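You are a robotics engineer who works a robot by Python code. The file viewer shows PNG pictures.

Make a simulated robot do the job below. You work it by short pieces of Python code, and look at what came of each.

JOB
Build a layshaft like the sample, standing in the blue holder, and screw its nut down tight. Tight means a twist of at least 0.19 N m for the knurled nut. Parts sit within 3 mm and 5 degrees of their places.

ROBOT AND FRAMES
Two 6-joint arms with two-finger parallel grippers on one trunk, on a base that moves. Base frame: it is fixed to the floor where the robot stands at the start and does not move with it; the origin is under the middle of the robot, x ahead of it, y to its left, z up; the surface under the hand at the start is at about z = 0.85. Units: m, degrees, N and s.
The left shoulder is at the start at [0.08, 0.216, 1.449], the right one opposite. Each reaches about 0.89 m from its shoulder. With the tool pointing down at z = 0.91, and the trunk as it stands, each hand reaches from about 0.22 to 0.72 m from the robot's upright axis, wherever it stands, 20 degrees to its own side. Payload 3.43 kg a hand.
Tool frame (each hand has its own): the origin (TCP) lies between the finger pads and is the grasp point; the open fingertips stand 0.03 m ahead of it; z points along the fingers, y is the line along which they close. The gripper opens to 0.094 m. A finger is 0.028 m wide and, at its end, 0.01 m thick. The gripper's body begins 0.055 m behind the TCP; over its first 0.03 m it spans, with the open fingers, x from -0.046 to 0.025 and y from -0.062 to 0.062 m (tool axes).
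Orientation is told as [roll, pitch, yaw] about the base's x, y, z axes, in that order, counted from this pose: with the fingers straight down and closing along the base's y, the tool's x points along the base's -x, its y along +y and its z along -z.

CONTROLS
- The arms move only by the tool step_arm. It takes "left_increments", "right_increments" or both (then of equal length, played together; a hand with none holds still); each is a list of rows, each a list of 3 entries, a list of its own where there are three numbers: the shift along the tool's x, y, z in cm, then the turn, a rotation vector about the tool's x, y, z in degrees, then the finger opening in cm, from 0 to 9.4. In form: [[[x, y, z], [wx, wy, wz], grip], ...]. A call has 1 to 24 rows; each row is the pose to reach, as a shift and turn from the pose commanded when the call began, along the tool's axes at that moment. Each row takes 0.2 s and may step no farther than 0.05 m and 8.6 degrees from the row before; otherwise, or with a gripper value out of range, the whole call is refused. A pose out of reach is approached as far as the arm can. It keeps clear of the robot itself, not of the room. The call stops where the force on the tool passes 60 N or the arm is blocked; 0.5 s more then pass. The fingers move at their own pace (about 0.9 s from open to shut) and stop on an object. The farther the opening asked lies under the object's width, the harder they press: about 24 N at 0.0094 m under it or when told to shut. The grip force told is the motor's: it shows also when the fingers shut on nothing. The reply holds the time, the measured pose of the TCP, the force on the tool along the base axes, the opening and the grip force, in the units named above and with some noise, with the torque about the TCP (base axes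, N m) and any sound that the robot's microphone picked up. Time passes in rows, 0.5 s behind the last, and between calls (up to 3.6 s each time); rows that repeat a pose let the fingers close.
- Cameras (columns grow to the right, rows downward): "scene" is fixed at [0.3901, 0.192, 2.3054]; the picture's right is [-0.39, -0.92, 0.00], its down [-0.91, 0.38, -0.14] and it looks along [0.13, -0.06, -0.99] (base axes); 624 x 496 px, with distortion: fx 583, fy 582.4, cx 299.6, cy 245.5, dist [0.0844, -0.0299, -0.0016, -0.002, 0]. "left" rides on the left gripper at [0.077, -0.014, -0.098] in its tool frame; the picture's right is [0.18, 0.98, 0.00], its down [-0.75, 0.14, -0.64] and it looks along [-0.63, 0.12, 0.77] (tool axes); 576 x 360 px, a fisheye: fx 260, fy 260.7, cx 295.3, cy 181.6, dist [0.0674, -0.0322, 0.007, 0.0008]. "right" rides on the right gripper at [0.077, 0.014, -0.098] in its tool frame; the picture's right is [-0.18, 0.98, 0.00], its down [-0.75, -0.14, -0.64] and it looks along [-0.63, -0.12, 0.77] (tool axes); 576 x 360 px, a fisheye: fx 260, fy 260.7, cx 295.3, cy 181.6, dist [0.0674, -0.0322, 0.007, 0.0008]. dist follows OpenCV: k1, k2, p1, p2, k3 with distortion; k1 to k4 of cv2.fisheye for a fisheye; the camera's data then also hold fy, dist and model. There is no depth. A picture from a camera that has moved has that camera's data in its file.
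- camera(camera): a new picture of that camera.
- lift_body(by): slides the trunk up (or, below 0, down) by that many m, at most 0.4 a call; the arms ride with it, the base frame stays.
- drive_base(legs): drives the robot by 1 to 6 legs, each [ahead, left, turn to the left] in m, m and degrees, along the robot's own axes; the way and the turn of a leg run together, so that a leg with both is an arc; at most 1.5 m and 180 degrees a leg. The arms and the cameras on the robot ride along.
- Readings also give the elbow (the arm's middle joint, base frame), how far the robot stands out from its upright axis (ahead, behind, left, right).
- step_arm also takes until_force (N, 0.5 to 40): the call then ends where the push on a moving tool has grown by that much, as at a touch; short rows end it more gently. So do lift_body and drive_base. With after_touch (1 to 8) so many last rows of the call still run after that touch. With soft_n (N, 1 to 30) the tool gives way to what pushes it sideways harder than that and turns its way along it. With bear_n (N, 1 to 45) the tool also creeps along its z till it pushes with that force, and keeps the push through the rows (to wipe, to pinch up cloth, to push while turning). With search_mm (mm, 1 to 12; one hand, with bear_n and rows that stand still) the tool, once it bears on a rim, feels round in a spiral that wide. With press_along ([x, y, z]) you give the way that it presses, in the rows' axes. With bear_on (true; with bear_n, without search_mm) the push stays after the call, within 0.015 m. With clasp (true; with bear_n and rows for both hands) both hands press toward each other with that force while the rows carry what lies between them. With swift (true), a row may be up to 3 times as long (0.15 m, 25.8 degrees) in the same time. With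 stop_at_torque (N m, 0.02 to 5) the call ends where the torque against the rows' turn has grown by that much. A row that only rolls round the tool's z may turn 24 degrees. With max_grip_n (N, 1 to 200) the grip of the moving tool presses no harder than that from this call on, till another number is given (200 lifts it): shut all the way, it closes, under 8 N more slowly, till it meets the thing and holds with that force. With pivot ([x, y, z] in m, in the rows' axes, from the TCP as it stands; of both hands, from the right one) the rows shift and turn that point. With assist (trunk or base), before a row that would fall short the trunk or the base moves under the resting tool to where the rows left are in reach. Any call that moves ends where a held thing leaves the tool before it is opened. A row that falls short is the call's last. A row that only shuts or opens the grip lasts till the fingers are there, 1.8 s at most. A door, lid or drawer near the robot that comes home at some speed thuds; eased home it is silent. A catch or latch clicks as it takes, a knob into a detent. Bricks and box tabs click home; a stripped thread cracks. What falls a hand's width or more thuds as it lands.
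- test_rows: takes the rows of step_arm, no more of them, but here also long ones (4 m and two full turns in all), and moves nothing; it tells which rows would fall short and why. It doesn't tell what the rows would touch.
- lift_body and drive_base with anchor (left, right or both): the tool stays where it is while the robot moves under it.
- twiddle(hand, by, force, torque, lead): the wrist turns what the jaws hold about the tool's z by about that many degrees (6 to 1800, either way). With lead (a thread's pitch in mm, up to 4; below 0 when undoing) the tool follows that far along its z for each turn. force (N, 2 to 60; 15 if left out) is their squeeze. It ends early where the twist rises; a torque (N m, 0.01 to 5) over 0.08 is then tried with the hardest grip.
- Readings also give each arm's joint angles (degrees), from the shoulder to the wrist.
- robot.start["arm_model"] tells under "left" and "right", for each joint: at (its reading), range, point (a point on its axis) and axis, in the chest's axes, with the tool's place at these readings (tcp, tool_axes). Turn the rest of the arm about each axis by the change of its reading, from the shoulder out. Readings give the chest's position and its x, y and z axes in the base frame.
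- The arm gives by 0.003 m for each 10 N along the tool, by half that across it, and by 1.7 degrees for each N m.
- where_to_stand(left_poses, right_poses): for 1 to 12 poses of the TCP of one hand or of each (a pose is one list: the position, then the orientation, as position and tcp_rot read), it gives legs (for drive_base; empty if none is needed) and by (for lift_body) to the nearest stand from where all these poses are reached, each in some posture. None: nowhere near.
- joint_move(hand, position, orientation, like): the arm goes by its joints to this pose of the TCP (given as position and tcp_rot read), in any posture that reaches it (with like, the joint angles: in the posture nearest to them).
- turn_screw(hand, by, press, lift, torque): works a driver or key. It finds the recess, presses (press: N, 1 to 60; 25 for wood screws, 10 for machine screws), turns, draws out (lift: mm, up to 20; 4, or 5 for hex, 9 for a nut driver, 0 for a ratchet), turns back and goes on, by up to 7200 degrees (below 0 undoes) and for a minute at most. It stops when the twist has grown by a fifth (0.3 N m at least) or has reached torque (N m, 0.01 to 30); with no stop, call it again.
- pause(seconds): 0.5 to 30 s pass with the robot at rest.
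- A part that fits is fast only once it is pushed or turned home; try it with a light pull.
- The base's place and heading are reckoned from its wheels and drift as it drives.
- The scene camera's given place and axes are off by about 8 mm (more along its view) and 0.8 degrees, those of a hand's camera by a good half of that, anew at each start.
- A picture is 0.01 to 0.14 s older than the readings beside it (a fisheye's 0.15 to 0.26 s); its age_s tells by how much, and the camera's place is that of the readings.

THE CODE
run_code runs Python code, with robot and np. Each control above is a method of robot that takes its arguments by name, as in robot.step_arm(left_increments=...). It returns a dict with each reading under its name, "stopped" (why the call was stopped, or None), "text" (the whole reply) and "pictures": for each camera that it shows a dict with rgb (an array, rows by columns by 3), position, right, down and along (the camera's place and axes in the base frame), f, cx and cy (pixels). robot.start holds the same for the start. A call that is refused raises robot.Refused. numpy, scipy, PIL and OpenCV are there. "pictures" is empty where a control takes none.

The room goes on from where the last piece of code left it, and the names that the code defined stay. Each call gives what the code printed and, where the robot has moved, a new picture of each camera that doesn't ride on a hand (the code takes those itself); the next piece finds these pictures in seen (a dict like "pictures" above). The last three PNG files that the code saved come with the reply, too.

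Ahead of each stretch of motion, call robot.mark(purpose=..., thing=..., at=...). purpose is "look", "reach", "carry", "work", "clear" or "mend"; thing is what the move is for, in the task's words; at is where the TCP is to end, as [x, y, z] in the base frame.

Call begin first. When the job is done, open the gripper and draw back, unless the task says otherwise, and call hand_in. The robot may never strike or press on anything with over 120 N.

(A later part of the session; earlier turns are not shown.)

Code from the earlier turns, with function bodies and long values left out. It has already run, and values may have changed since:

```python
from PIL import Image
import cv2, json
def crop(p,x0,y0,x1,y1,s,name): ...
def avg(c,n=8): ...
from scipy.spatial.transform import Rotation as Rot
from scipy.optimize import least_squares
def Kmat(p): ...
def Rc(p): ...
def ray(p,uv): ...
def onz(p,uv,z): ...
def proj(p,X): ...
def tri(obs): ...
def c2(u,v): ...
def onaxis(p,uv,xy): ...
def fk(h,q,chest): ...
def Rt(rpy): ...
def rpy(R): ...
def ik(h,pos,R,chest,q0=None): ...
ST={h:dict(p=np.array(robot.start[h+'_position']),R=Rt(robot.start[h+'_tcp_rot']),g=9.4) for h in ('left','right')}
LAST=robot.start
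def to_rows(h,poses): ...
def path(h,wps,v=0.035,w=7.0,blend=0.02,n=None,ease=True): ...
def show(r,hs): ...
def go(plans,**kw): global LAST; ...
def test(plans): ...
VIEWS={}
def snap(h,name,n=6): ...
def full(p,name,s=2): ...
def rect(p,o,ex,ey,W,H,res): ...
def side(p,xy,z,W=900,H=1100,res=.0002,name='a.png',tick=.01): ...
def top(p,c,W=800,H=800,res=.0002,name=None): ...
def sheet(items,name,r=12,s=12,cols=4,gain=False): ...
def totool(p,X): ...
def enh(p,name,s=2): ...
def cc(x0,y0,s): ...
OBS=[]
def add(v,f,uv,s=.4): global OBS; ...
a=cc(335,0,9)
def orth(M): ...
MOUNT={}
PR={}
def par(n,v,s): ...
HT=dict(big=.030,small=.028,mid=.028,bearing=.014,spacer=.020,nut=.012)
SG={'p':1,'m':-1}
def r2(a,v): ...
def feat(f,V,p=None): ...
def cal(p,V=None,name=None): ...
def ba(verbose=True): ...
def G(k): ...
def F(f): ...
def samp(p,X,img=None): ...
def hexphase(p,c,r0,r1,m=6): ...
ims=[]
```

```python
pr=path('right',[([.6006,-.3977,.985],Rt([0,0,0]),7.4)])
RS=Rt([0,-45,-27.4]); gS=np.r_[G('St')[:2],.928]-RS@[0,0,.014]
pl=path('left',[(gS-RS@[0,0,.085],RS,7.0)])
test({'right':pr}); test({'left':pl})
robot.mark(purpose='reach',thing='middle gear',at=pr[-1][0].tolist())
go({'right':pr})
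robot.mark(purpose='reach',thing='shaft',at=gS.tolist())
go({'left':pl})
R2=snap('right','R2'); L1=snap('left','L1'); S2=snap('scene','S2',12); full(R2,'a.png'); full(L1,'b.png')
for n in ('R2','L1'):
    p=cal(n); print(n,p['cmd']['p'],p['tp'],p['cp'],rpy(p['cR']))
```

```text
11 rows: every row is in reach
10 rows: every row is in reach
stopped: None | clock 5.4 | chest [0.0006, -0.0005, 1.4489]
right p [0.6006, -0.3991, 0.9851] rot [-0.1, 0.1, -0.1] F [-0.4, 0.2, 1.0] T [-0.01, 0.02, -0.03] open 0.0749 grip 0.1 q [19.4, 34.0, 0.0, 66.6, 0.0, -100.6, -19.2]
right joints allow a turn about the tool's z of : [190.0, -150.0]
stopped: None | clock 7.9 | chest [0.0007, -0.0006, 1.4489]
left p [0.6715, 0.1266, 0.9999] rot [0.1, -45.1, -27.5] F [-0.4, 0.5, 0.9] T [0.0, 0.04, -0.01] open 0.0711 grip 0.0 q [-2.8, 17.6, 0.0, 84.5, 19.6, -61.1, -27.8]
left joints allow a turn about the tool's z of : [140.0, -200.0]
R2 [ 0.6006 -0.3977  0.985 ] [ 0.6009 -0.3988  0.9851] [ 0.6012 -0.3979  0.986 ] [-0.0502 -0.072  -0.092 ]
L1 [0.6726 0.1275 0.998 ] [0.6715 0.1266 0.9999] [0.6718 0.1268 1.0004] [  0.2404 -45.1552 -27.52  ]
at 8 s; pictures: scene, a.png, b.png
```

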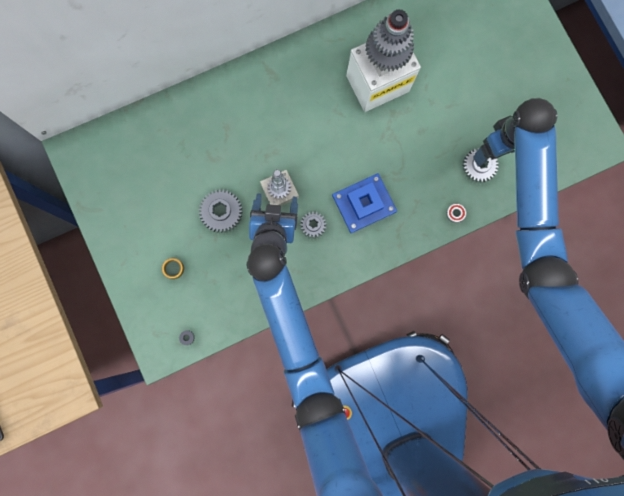

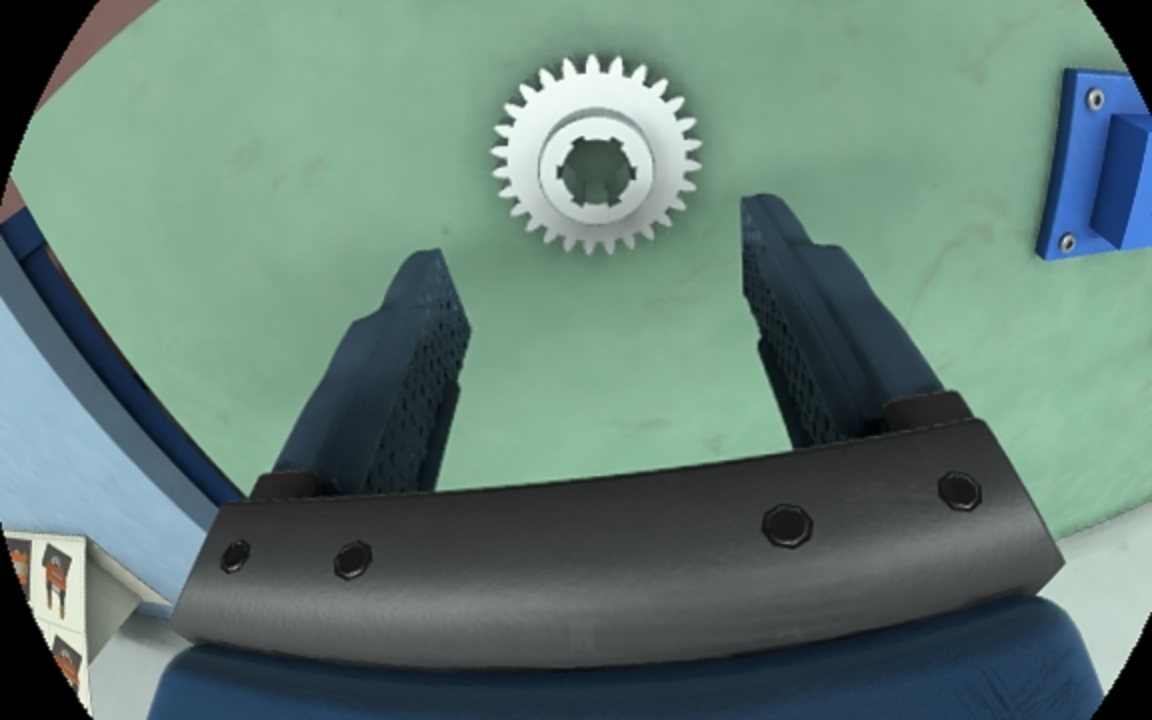

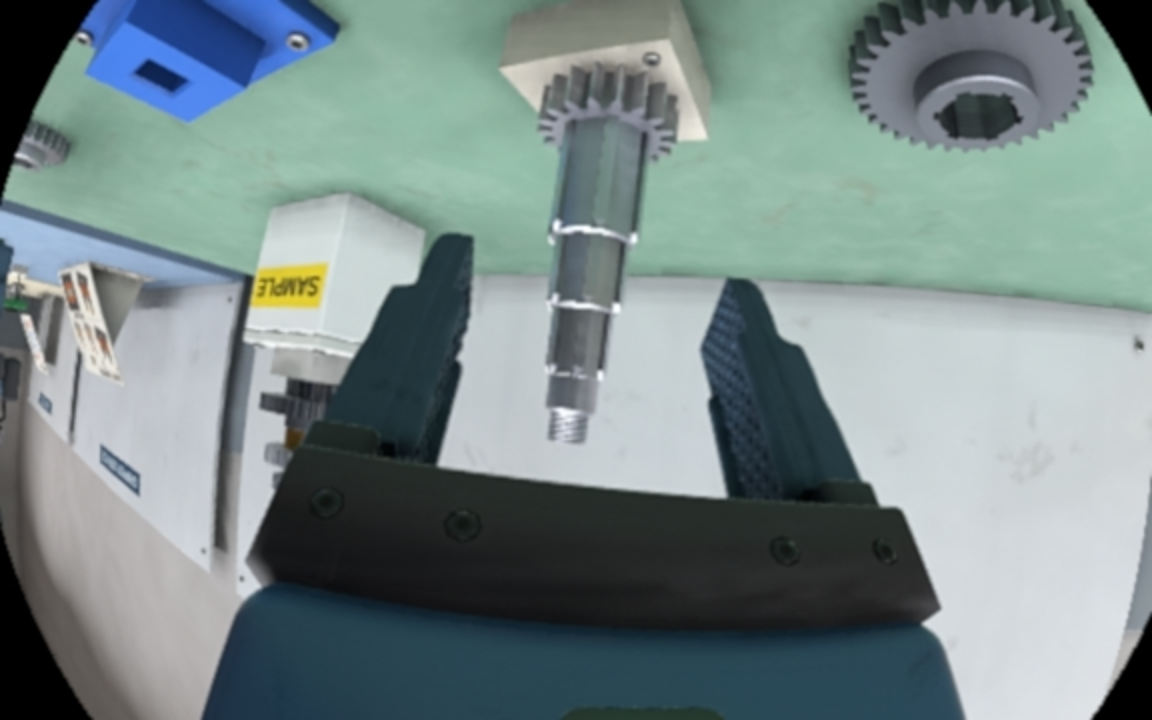

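```python
def pred(v,fs,name,r=16,s=8,cols=5,gain=True):
    V={k:x[0] for k,x in PR.items()}; it=[]
    for vv,ff in ([(v,f) for f in fs] if isinstance(v,str) else zip(v,fs)):
        p=cal(vv); it.append((p,proj(p,feat(ff,V,p))[0],vv+' '+ff)); PRED[(vv,ff)]=(it[-1][1],s,r*s,len(it)-1,cols)
    sheet(it,name,r=r,s=s,cols=cols,gain=gain)
PRED={}
def pick(v,f,x,y,sig=.4):
    uv,s,hw,i,cols=PRED[(v,f)]; add(v,f,uv+(np.array([x,y])-np.array([2*hw*(i%cols)+hw,2*hw*(i//cols)+hw]))/s,sig)
pred(['L1']*12+['R2']*8,['hs_pp','hs_pm','hb_pp','hb_pm','hh','st_mm','st_pp','shtop','f_pp','f_mp','f_pm','hs_mm']+['hs_mm','hs_pm','hb_mm','hb_pm','f_pp','f_mp','f_pm','f_mm'],'a.png')
side(cal('L1'),G('St')[:2],.945,700,1200,res=.00015,name='b.png')
Image.fromarray(np.hstack([np.array(top(cal('R2'),F('mid'),700,700,.0001)),np.array(top(cal('L1'),F('big'),700,700,.0001))])).save('c.png')
```

```text
at 8 s; pictures: a.png, b.png, c.png
```

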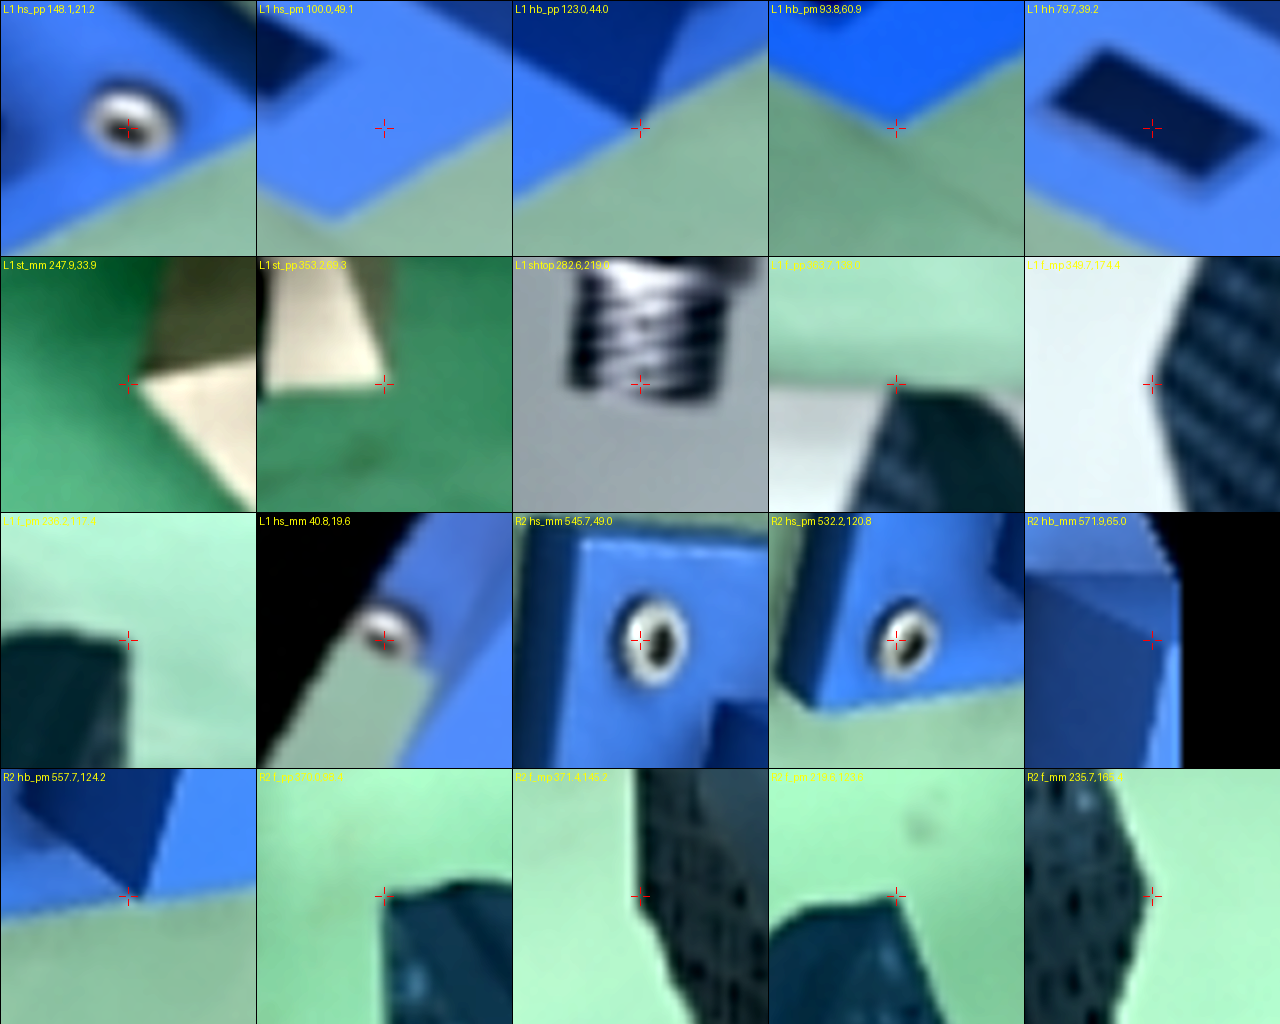

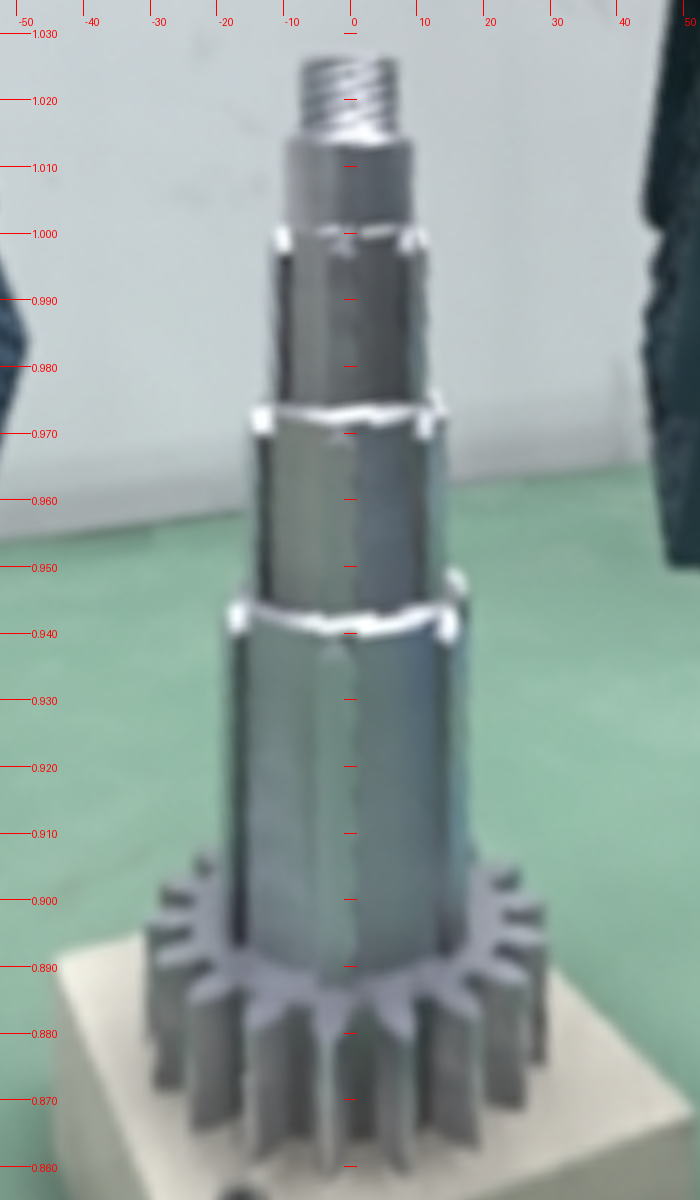

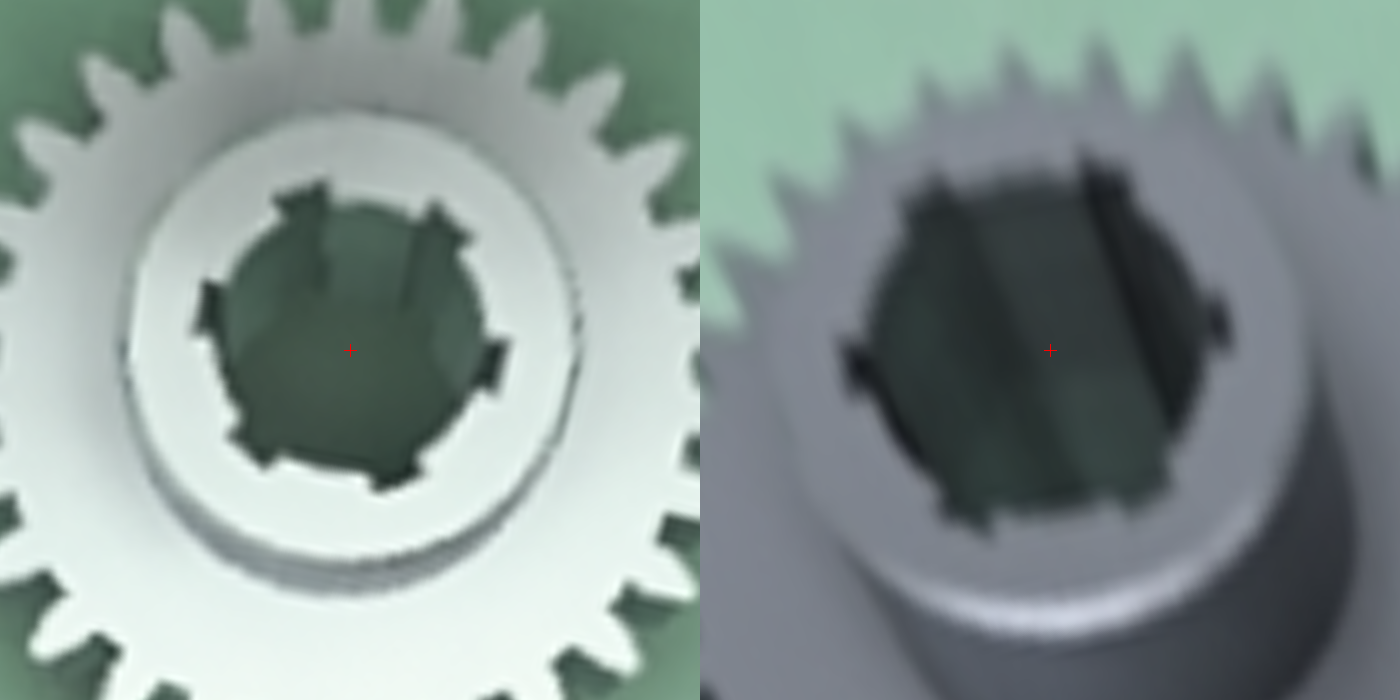

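```python
pick('L1','hs_pp',127,131);pick('L1','hb_pp',636,128);pick('L1','hb_pm',894,129);pick('L1','hh',1152,124,.6);pick('L1','st_mm',135,381,.5);pick('L1','st_pp',387,386,.5);pick('L1','shtop',641,397);pick('L1','hs_mm',381,640,.7)
pick('L1','f_pp',892,389);pick('L1','f_mp',1152,384);pick('L1','f_pm',132,640)
pick('R2','hs_mm',658,643);pick('R2','hs_pm',909,646);pick('R2','hb_mm',1167,640,.6);pick('R2','hb_pm',143,900,.5)
pick('R2','f_pp',382,896);pick('R2','f_mp',637,898);pick('R2','f_pm',896,895);pick('R2','f_mm',1149,892)
from scipy.special import erf
def borefit(v,n,rb,ph,c=None,plot=None):
    p=cal(v); c=F(n) if c is None else np.array(c); g=np.arange(-1,1.001,.02)*(rb+.0055)
    x,y=np.meshgrid(g,g); I=samp(p,c+np.stack([x,y,0*x],-1)); r=np.hypot(x,y); m=(r<rb+.0052)&(r>rb-.003)
    def model(q):
        X=x-q[0];Y=y-q[1]; d=np.hypot(X,Y)-q[3]
        for k in range(6):
            a=q[2]+k*np.pi/3; u=X*np.cos(a)+Y*np.sin(a); w=-X*np.sin(a)+Y*np.cos(a)
            d=np.minimum(d,np.maximum(np.maximum(u-q[4],-u),np.abs(w)-q[5]))
        return cv2.GaussianBlur(.5+.5*erf(d/.0003),(21,21),abs(q[6])+.3)
    def f(q):
        M=model(q)[m]; A=np.stack([M,M*x[m],M*y[m],1-M,(1-M)*x[m],(1-M)*y[m]],1)
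        return A@np.linalg.lstsq(A,I[m],rcond=None)[0]-I[m]
    s=least_squares(f,[0,0,np.radians(ph),rb,rb+.0025,.0027,1.5],x_scale=[.001,.001,.05,.001,.001,.001,1],diff_step=None)
    q=s.x; C=c+[q[0],q[1],0]; print(v,n,'centre',C,'phase %.2f r %.2f R %.2f w %.2f'%(np.degrees(q[2]),q[3]*1e3,q[4]*1e3,q[5]*2e3))
    return proj(p,C)[0],np.degrees(q[2]),C
RB=dict(big=.0165,mid=.0135,small=.0105); PH=dict(big=37,mid=19,small=28)
for v,n,s in [('S1','big',.15),('S1','mid',.15),('S1','small',.15),('R0','big',.25),('R0','mid',.25),('R0','small',.25),('L0','small',.4),('L1','big',.25),('R2','mid',.25)]:
    add(v,n,borefit(v,n,RB[n],PH[n])[0],s)
ba()
for v,n in [('S1','big'),('R0','big'),('L1','big'),('R2','mid'),('R0','mid'),('R0','small')]: borefit(v,n,RB[n],PH[n])
side(cal('L1'),G('St')[:2],.945,700,1200,res=.00015,name='b.png')
Image.fromarray(np.hstack([np.array(top(cal(v),np.r_[G('St')[:2],.896],700,700,.00012)) for v in('S1','L1')])).save('c.png')
```

```text
S1 big centre [0.7423 0.2521 0.8803] phase 37.27 r 16.87 R 19.33 w 5.91
S1 mid centre [ 0.6014 -0.3984  0.8781] phase 18.22 r 12.93 R 15.18 w 4.94
S1 small centre [0.6216 0.0506 0.877 ] phase 28.29 r 9.96 R 12.11 w 4.76
R0 big centre [0.7424 0.2526 0.8803] phase 36.92 r 17.04 R 19.47 w 5.93
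R0 mid centre [ 0.6011 -0.399   0.8781] phase 19.02 r 13.18 R 15.31 w 4.95
R0 small centre [0.6215 0.0503 0.877 ] phase 27.86 r 10.25 R 12.22 w 4.92
L0 small centre [0.6218 0.0501 0.877 ] phase 27.56 r 9.97 R 12.06 w 4.51
L1 big centre [0.7425 0.2529 0.8803] phase 37.12 r 17.13 R 19.47 w 5.77
R2 mid centre [ 0.602  -0.3977  0.8781] phase 18.51 r 13.52 R 15.67 w 5.43
cam_scene [ 0.0039 -0.0025  0.0107  0.0027  0.0027 -0.0054] +- [0.0037 0.0042 0.0019 0.0029 0.0025 0.0011]
cam_left [-0.0013 -0.0032 -0.0052 -0.0051 -0.0054  0.0044] +- [0.0003 0.0005 0.0007 0.0027 0.0016 0.001 ]
cam_right [ 0.0003  0.0026  0.0128 -0.0012 -0.0029 -0.0052] +- [0.0002 0.0005 0.0006 0.0025 0.0014 0.0009]
H [ 0.6241 -0.0898  0.0472] +- [0.0006 0.0004 0.0018]
hs [0.0419 0.0518 0.8665] +- [0.0001 0.0001 0.0006]
hb [0.0338 0.8907] +- [0.0001 0.0006]
S [ 0.9011 -0.2464  0.9959] +- [0.0008 0.0006 0.0009]
St [0.735  0.0953 0.0431 0.036  0.881 ] +- [0.0008 0.0004 0.0052 0.0002 0.0007]
shz [1.0259] +- [0.0006]
tz [0.8497] +- [0.0009]
big [0.7425 0.252 ] +- [0.001  0.0006]
small [0.6219 0.0504] +- [0.0007 0.0004]
mid [ 0.6018 -0.3978] +- [0.0007 0.0005]
bearing [ 0.5131 -0.2907] +- [0.0008 0.0009]
spacer [0.6515 0.4111] +- [0.0012 0.0007]
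nut [0.4829 0.4415] +- [0.0009 0.0009]
fing [0.0139 0.0015 0.0301 0.    ] +- [0.0001 0.0002 0.0005 0.0003]
bolt [ 0.0241 -0.0653 -0.0401 -0.022   0.0222  0.0405] +- [0.0005 0.0006 0.0005 0.0003 0.0003 0.0005]
v_L0 [-0.0001 -0.0001  0.0004 -0.0002 -0.0003 -0.0003] +- [0.0004 0.0004 0.0004 0.0009 0.001  0.0009]
v_R0 [ 0.      0.0004  0.      0.0005 -0.      0.0004] +- [0.0003 0.0003 0.0003 0.0009 0.001  0.0009]
v_R1 [ 0.  0. -0.  0. -0.  0.] +- [0.0004 0.0004 0.0004 0.001  0.001  0.001 ]
v_L1 [ 0.     -0.0002 -0.0001 -0.0002  0.0002  0.0002] +- [0.0003 0.0003 0.0004 0.0009 0.001  0.0009]
v_R2 [-0.     -0.0001 -0.0003 -0.0004  0.0001 -0.0005] +- [0.0003 0.0004 0.0004 0.001  0.001  0.0009]
rms 0.5458301039310308 cost 31.635329513329886 [('L0', 'hb_pm', [0.4, -1.5])]
S1 big centre [0.7426 0.2519 0.8803] phase 37.24 r 16.87 R 19.33 w 5.88
R0 big centre [0.7424 0.2523 0.8803] phase 36.96 r 17.01 R 19.44 w 5.93
L1 big centre [0.7425 0.252  0.8803] phase 37.16 r 17.05 R 19.40 w 5.70
R2 mid centre [ 0.6019 -0.3978  0.8784] phase 18.50 r 13.43 R 15.56 w 5.39
R0 mid centre [ 0.6016 -0.3979  0.8784] phase 19.03 r 13.15 R 15.30 w 4.92
R0 small centre [0.6218 0.0502 0.8773] phase 27.88 r 10.22 R 12.19 w 4.90
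at 8 s; pictures: b.png, c.png
```

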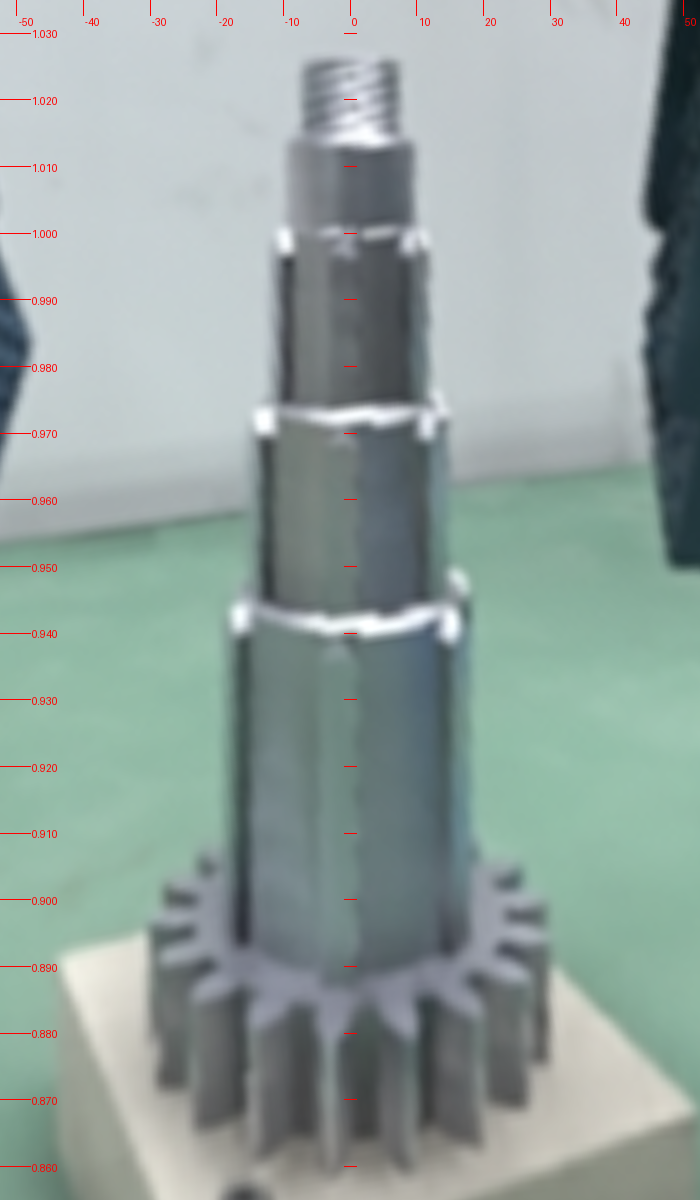

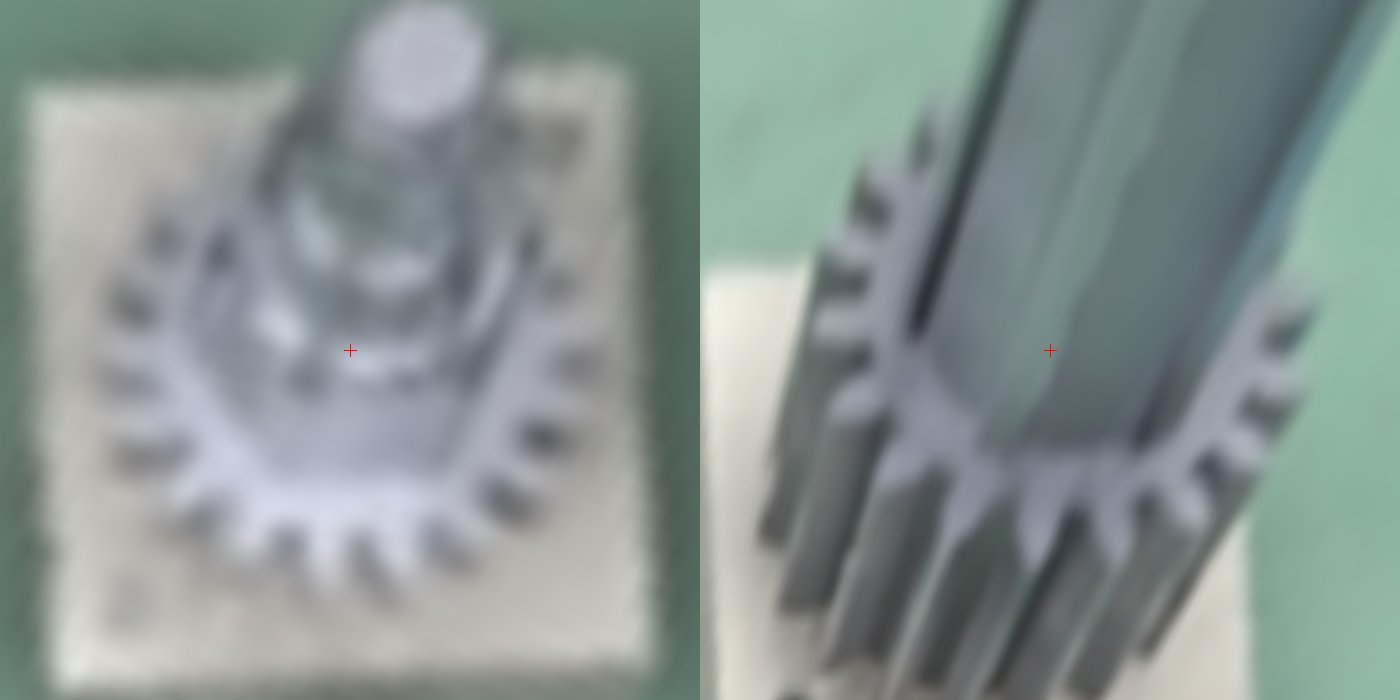

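```python
def sync(h,name):
    p=snap(h,name); q=cal(name); ST[h]['p']=q['cp'].copy(); ST[h]['R']=q['cR'].copy()
    print(name,'cmd',p['cmd']['p'],'read',p['tp'],'cam',q['cp'],rpy(q['cR']).round(2)); return q
q=cal('L1'); ST['left']['p']=q['cp']; ST['left']['R']=q['cR']
RS=Rt([0,-45,-27.4]); gS=np.r_[G('St')[:2],.925]-RS@[0,0,.014]
pl=path('left',[(gS,RS,5.0)],v=.02)
pl+=[(gS,RS,0.0)]
go({'left':pl})
q=sync('left','L2'); full(q,'a.png'); side(q,G('St')[:2],.92,800,800,res=.00015,name='b.png')
```

```text
stopped: None | clock 11.0 | chest [0.0009, -0.0004, 1.4488]
left p [0.7263, 0.1026, 0.9321] rot [-0.6, -44.9, -27.1] F [-1.5, 0.6, 0.6] T [0.01, -0.04, -0.04] open 0.0403 grip 23.4 q [-5.1, 29.1, 0.0, 54.4, 23.5, -43.2, -33.5]
left joints allow a turn about the tool's z of : [140.0, -200.0]
L2 cmd [0.7262 0.0999 0.9349] read [0.7263 0.1026 0.9321] cam [0.7262 0.1001 0.9317] [ -0.52 -45.05 -27.12]
at 11 s; pictures: scene, a.png, b.png
```

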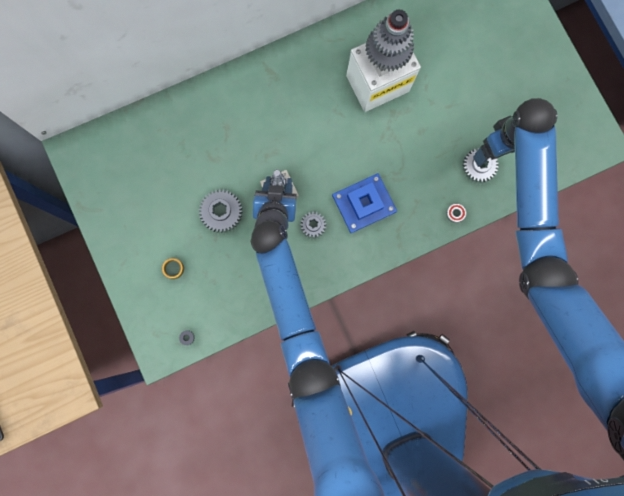

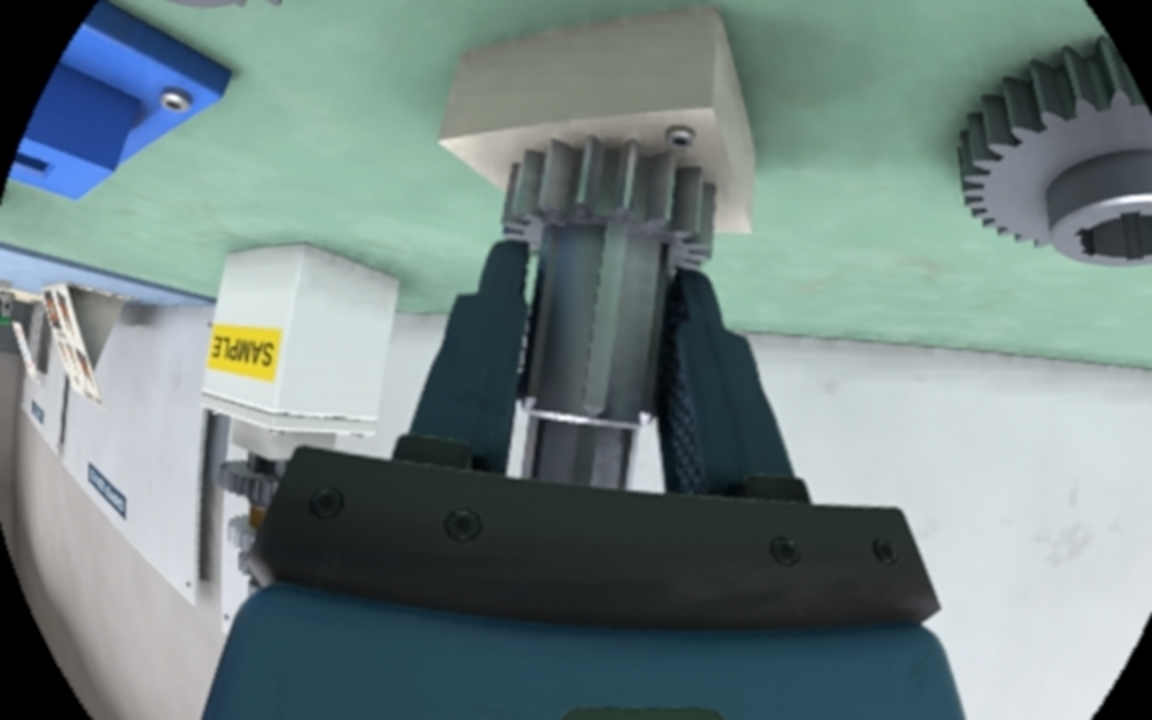

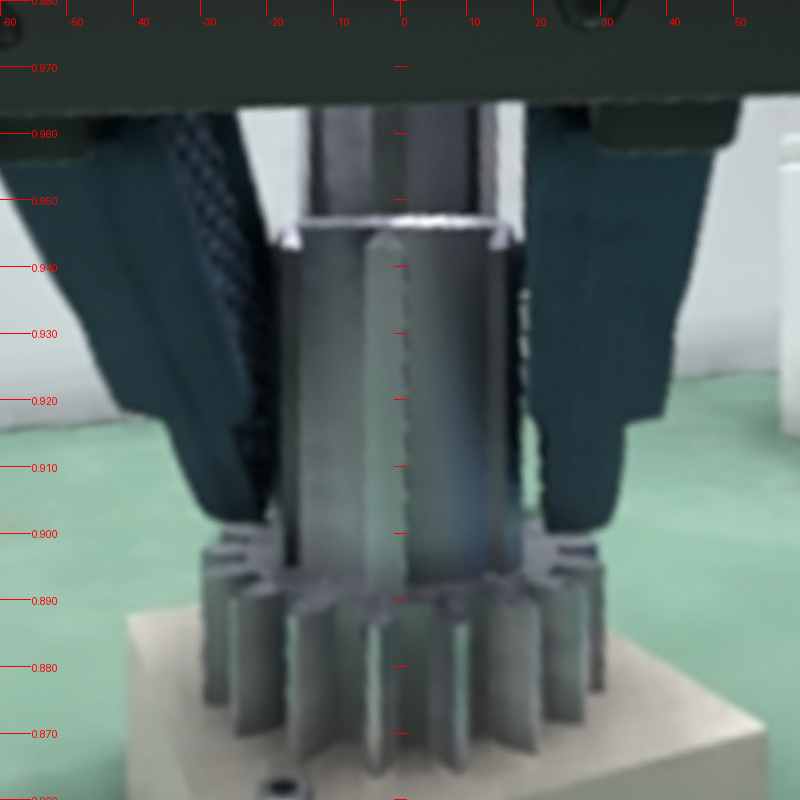

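```python
def gam(p,g=.5):
    q=dict(p); q['rgb']=(255*(p['rgb']/255.)**g).astype(np.uint8); return q
L2=snap('left','L2',16)
crop(gam(L2),185,100,415,260,6,'a.png'); crop(gam(VIEWS['R2']),355,85,490,235,7,'b.png'); crop(gam(VIEWS['R1']),105,115,235,260,7,'c.png')
print(LAST['text'])
```

```text
clock: 11.0
left_position: [0.7263, 0.1026, 0.9321]
left_tcp_rot: [-0.6, -44.9, -27.1]
left_contact_force: [-1.5, 0.6, 0.6]
left_wrist_torque: [0.01, -0.04, -0.04]
left_opening: 0.0403
left_finger_force: 23.4
left_joint angles: [-5.1, 29.1, 0.0, 54.4, 23.5, -43.2, -33.5]
left_elbow: [0.2908, 0.1958, 1.1512]
right_position: [0.601, -0.3987, 0.985]
right_tcp_rot: [-0.1, 0.0, -0.2]
right_contact_force: [-0.1, 0.0, -0.3]
right_wrist_torque: [-0.01, 0.01, 0.05]
right_opening: 0.0749
right_finger_force: 0.0
right_joint angles: [19.3, 33.9, 0.0, 66.7, 0.0, -100.6, -19.2]
right_elbow: [0.301, -0.2919, 1.1703]
left joints allow a turn about the tool's z of: [140.0, -200.0]
trunk travel left (down, up): [-0.78, 0.06]
robot x, y, heading: [-0.0014, 0.0001, -0.3]
stands out: [0.767, 0.332, 0.304, 0.451]
chest position: [0.0009, -0.0004, 1.4488]
chest axes: [[1.0, 0.0, -0.0005], [0.0, 1.0, 0.0], [0.0005, 0.0, 1.0]]
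at 11 s; pictures: a.png, b.png, c.png
```

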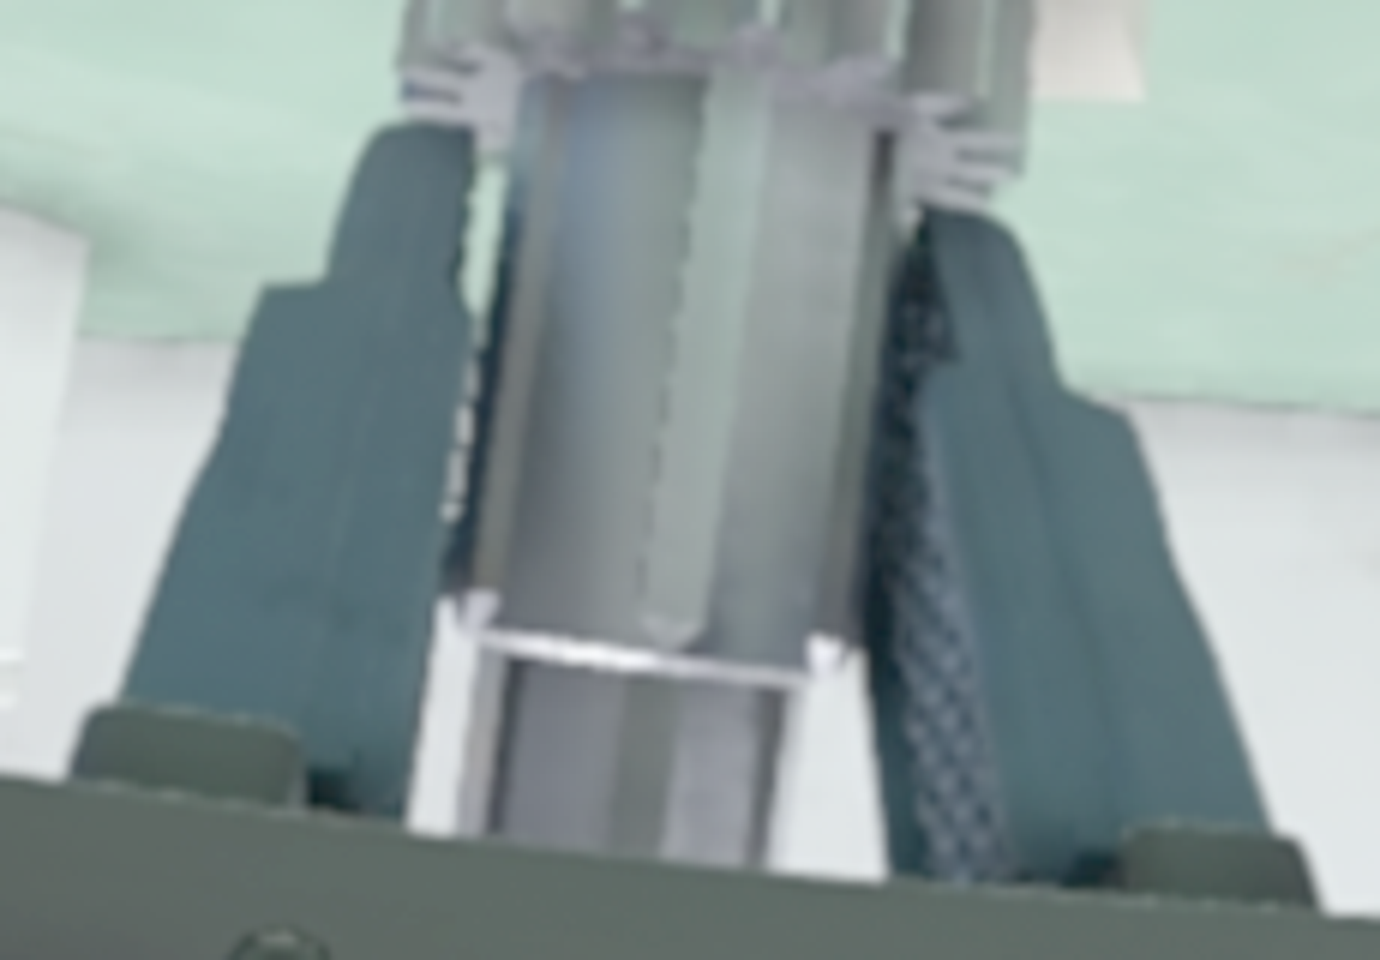

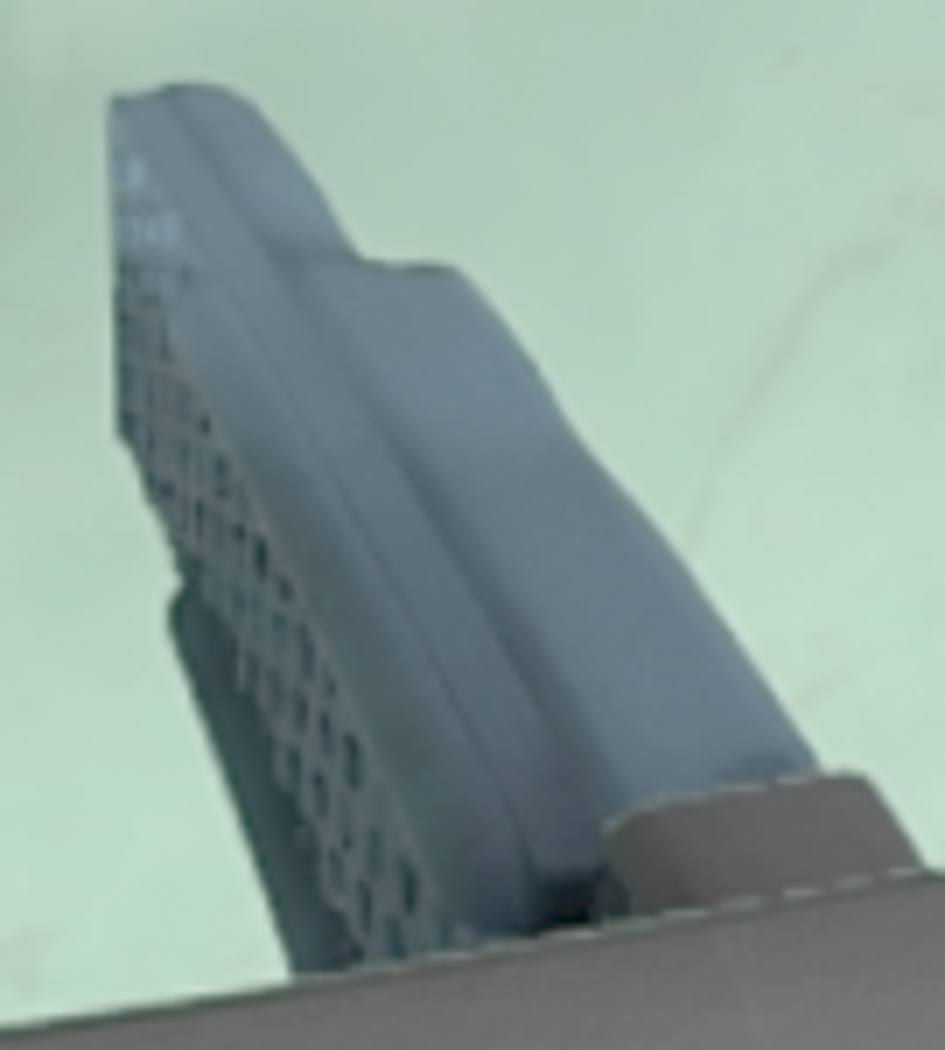

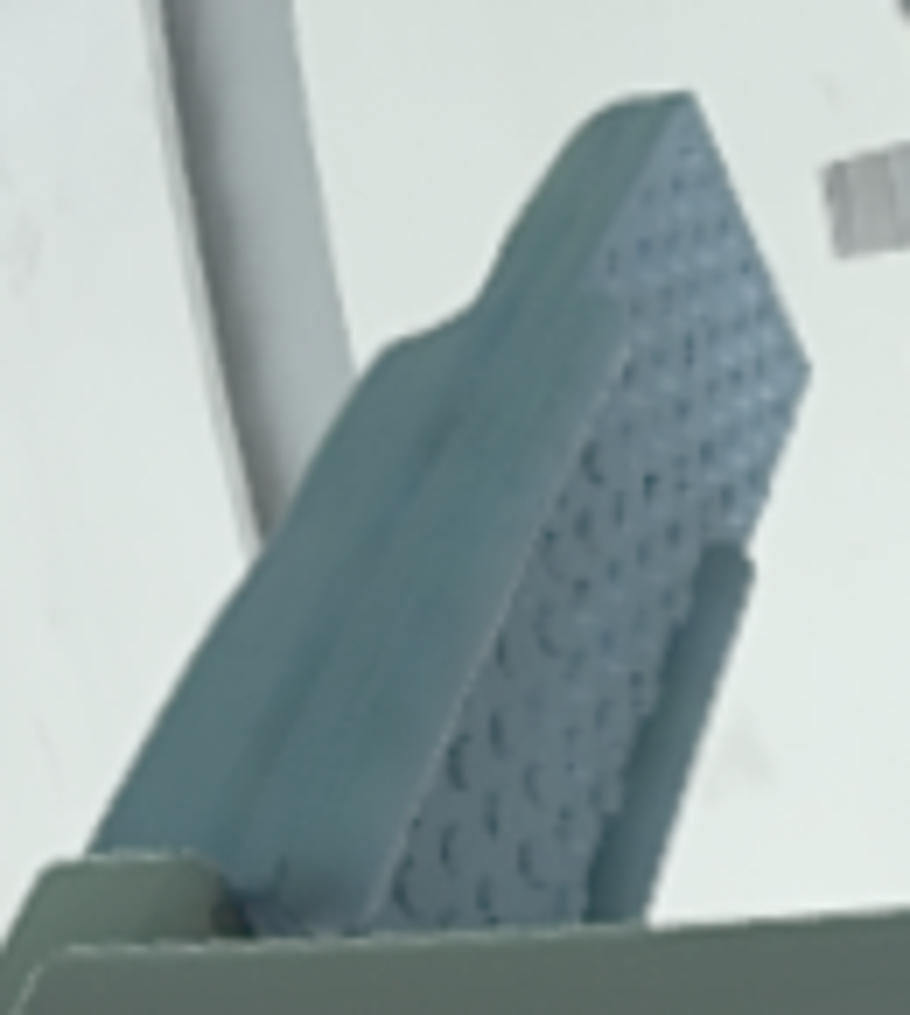

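```python
q=cal('L2'); ST['left']['p']=q['cp'].copy(); ST['left']['R']=q['cR'].copy()
sh_t=q['cR'].T@(np.r_[G('St')[:2],G('St')[4]]-q['cp'])   # pinion underside on the axis, in the tool
p0=q['cp'].copy(); Rg=q['cR'].copy()
tgt=F('hh')+[0,0,.042]-Rg@sh_t
pl=[(p0+[0,0,z],Rg,0) for z in(.004,.013,.026,.04)]
sv=dict(ST['left']); ST['left']=dict(p=pl[-1][0],R=Rg,g=0)
pl+=path('left',[(p0+[0,0,.062],Rg,0),(np.r_[tgt[:2],p0[2]+.062],Rg,0),(tgt,Rg,0)],v=.03,blend=.015); ST['left']=sv
test({'left':pl})
robot.mark(purpose='carry',thing='shaft',at=(F('hh')-Rg@sh_t).tolist())
go({'left':pl})
q=sync('left','L3'); full(q,'a.png'); side(q,G('H')[:2],.93,900,1000,res=.00015,name='b.png')
print('shaft at',q['cp']+q['cR']@sh_t,'hole',F('hh'))
```

```text
14 rows: every row is in reach
stopped: None | clock 14.9 | chest [0.0018, 0.0002, 1.4501]
left p [0.617, -0.0847, 0.9828] rot [-0.6, -44.8, -27.1] F [0.9, 0.0, -10.5] T [0.06, 0.12, 0.02] open 0.0366 grip 23.2 q [-29.7, 18.4, 0.0, 80.6, -1.7, -54.3, 3.0]
left joints allow a turn about the tool's z of : [170.0, -170.0]
L3 cmd [ 0.6153 -0.0851  0.9834] read [ 0.617  -0.0847  0.9828] cam [ 0.6169 -0.0861  0.9835] [ -0.45 -44.78 -27.06]
shaft at [ 0.6255 -0.0907  0.9328] hole [ 0.6241 -0.0898  0.8907]
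at 15 s; pictures: scene, a.png, b.png
```

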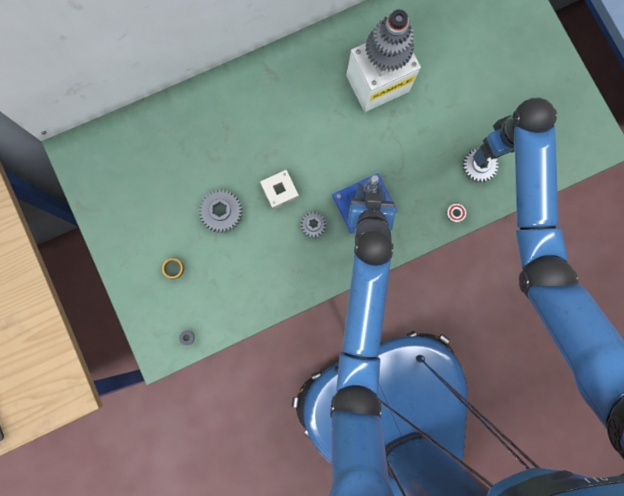

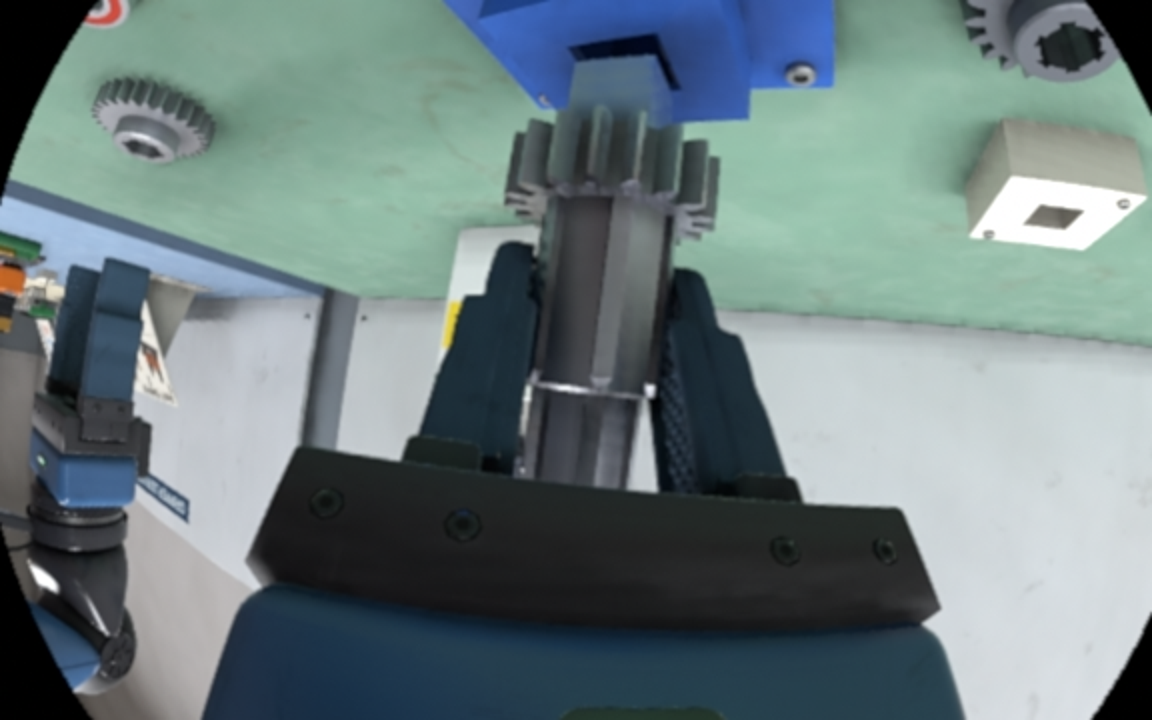

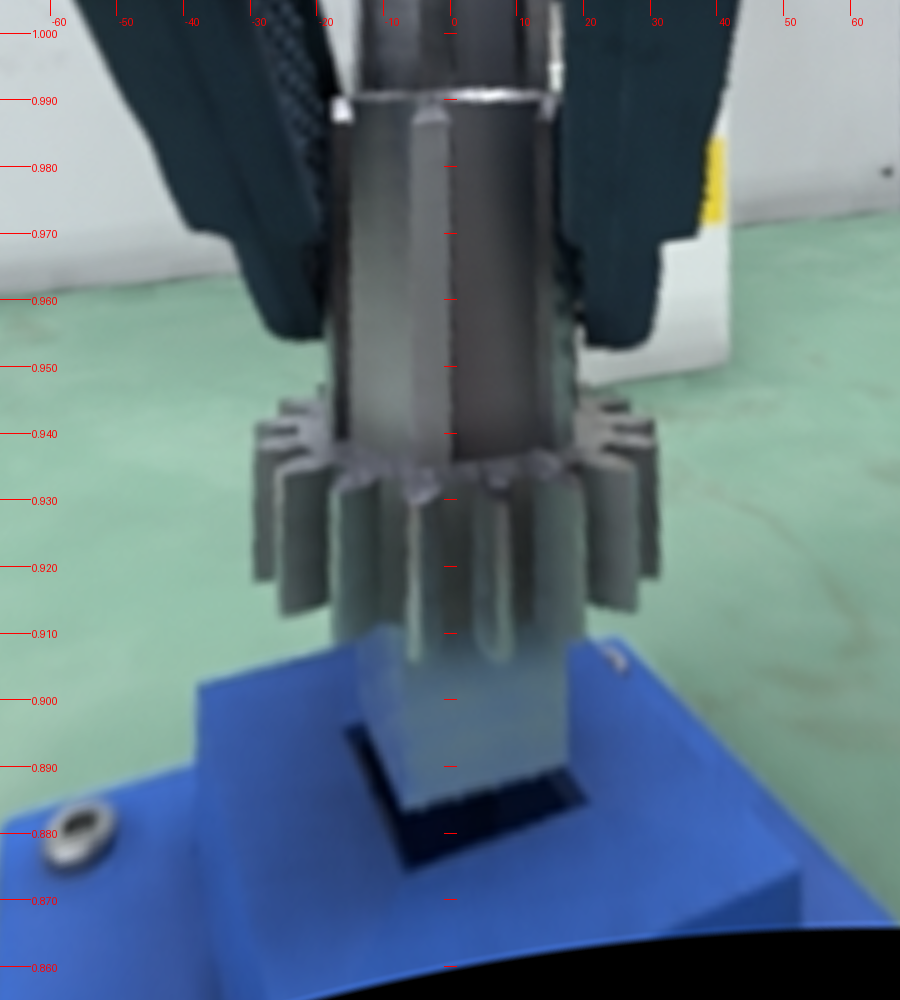

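```python
S3=snap('scene','S3',16); L3=snap('left','L3',16); R3=snap('right','R3',8)
def unside(p,xy,z,W,H,res,pts):
    d=np.array(xy)-p['position'][:2]; d/=np.linalg.norm(d); ex=np.array([d[1],-d[0],0])
    return proj(p,[np.r_[xy,z]+(u-W/2)*res*ex+(H/2-v)*res*np.array([0,0,1]) for u,v in pts])
side(cal('L3'),G('H')[:2],.93,800,1400,res=.0001,name='a.png'); side(cal('L2'),G('St')[:2],.905,800,1000,res=.0001,name='b.png')
tp=np.array([.6255,-.0907,.9328+.145-.007])
uv=proj(cal('S3'),tp)[0]; sheet([(S3,uv,'top'),(S3,proj(cal('S3'),np.r_[G('St')[:2],.881])[0],'stand')],'c.png',r=16,s=16)
```

```text
at 15 s; pictures: a.png, b.png, c.png
```

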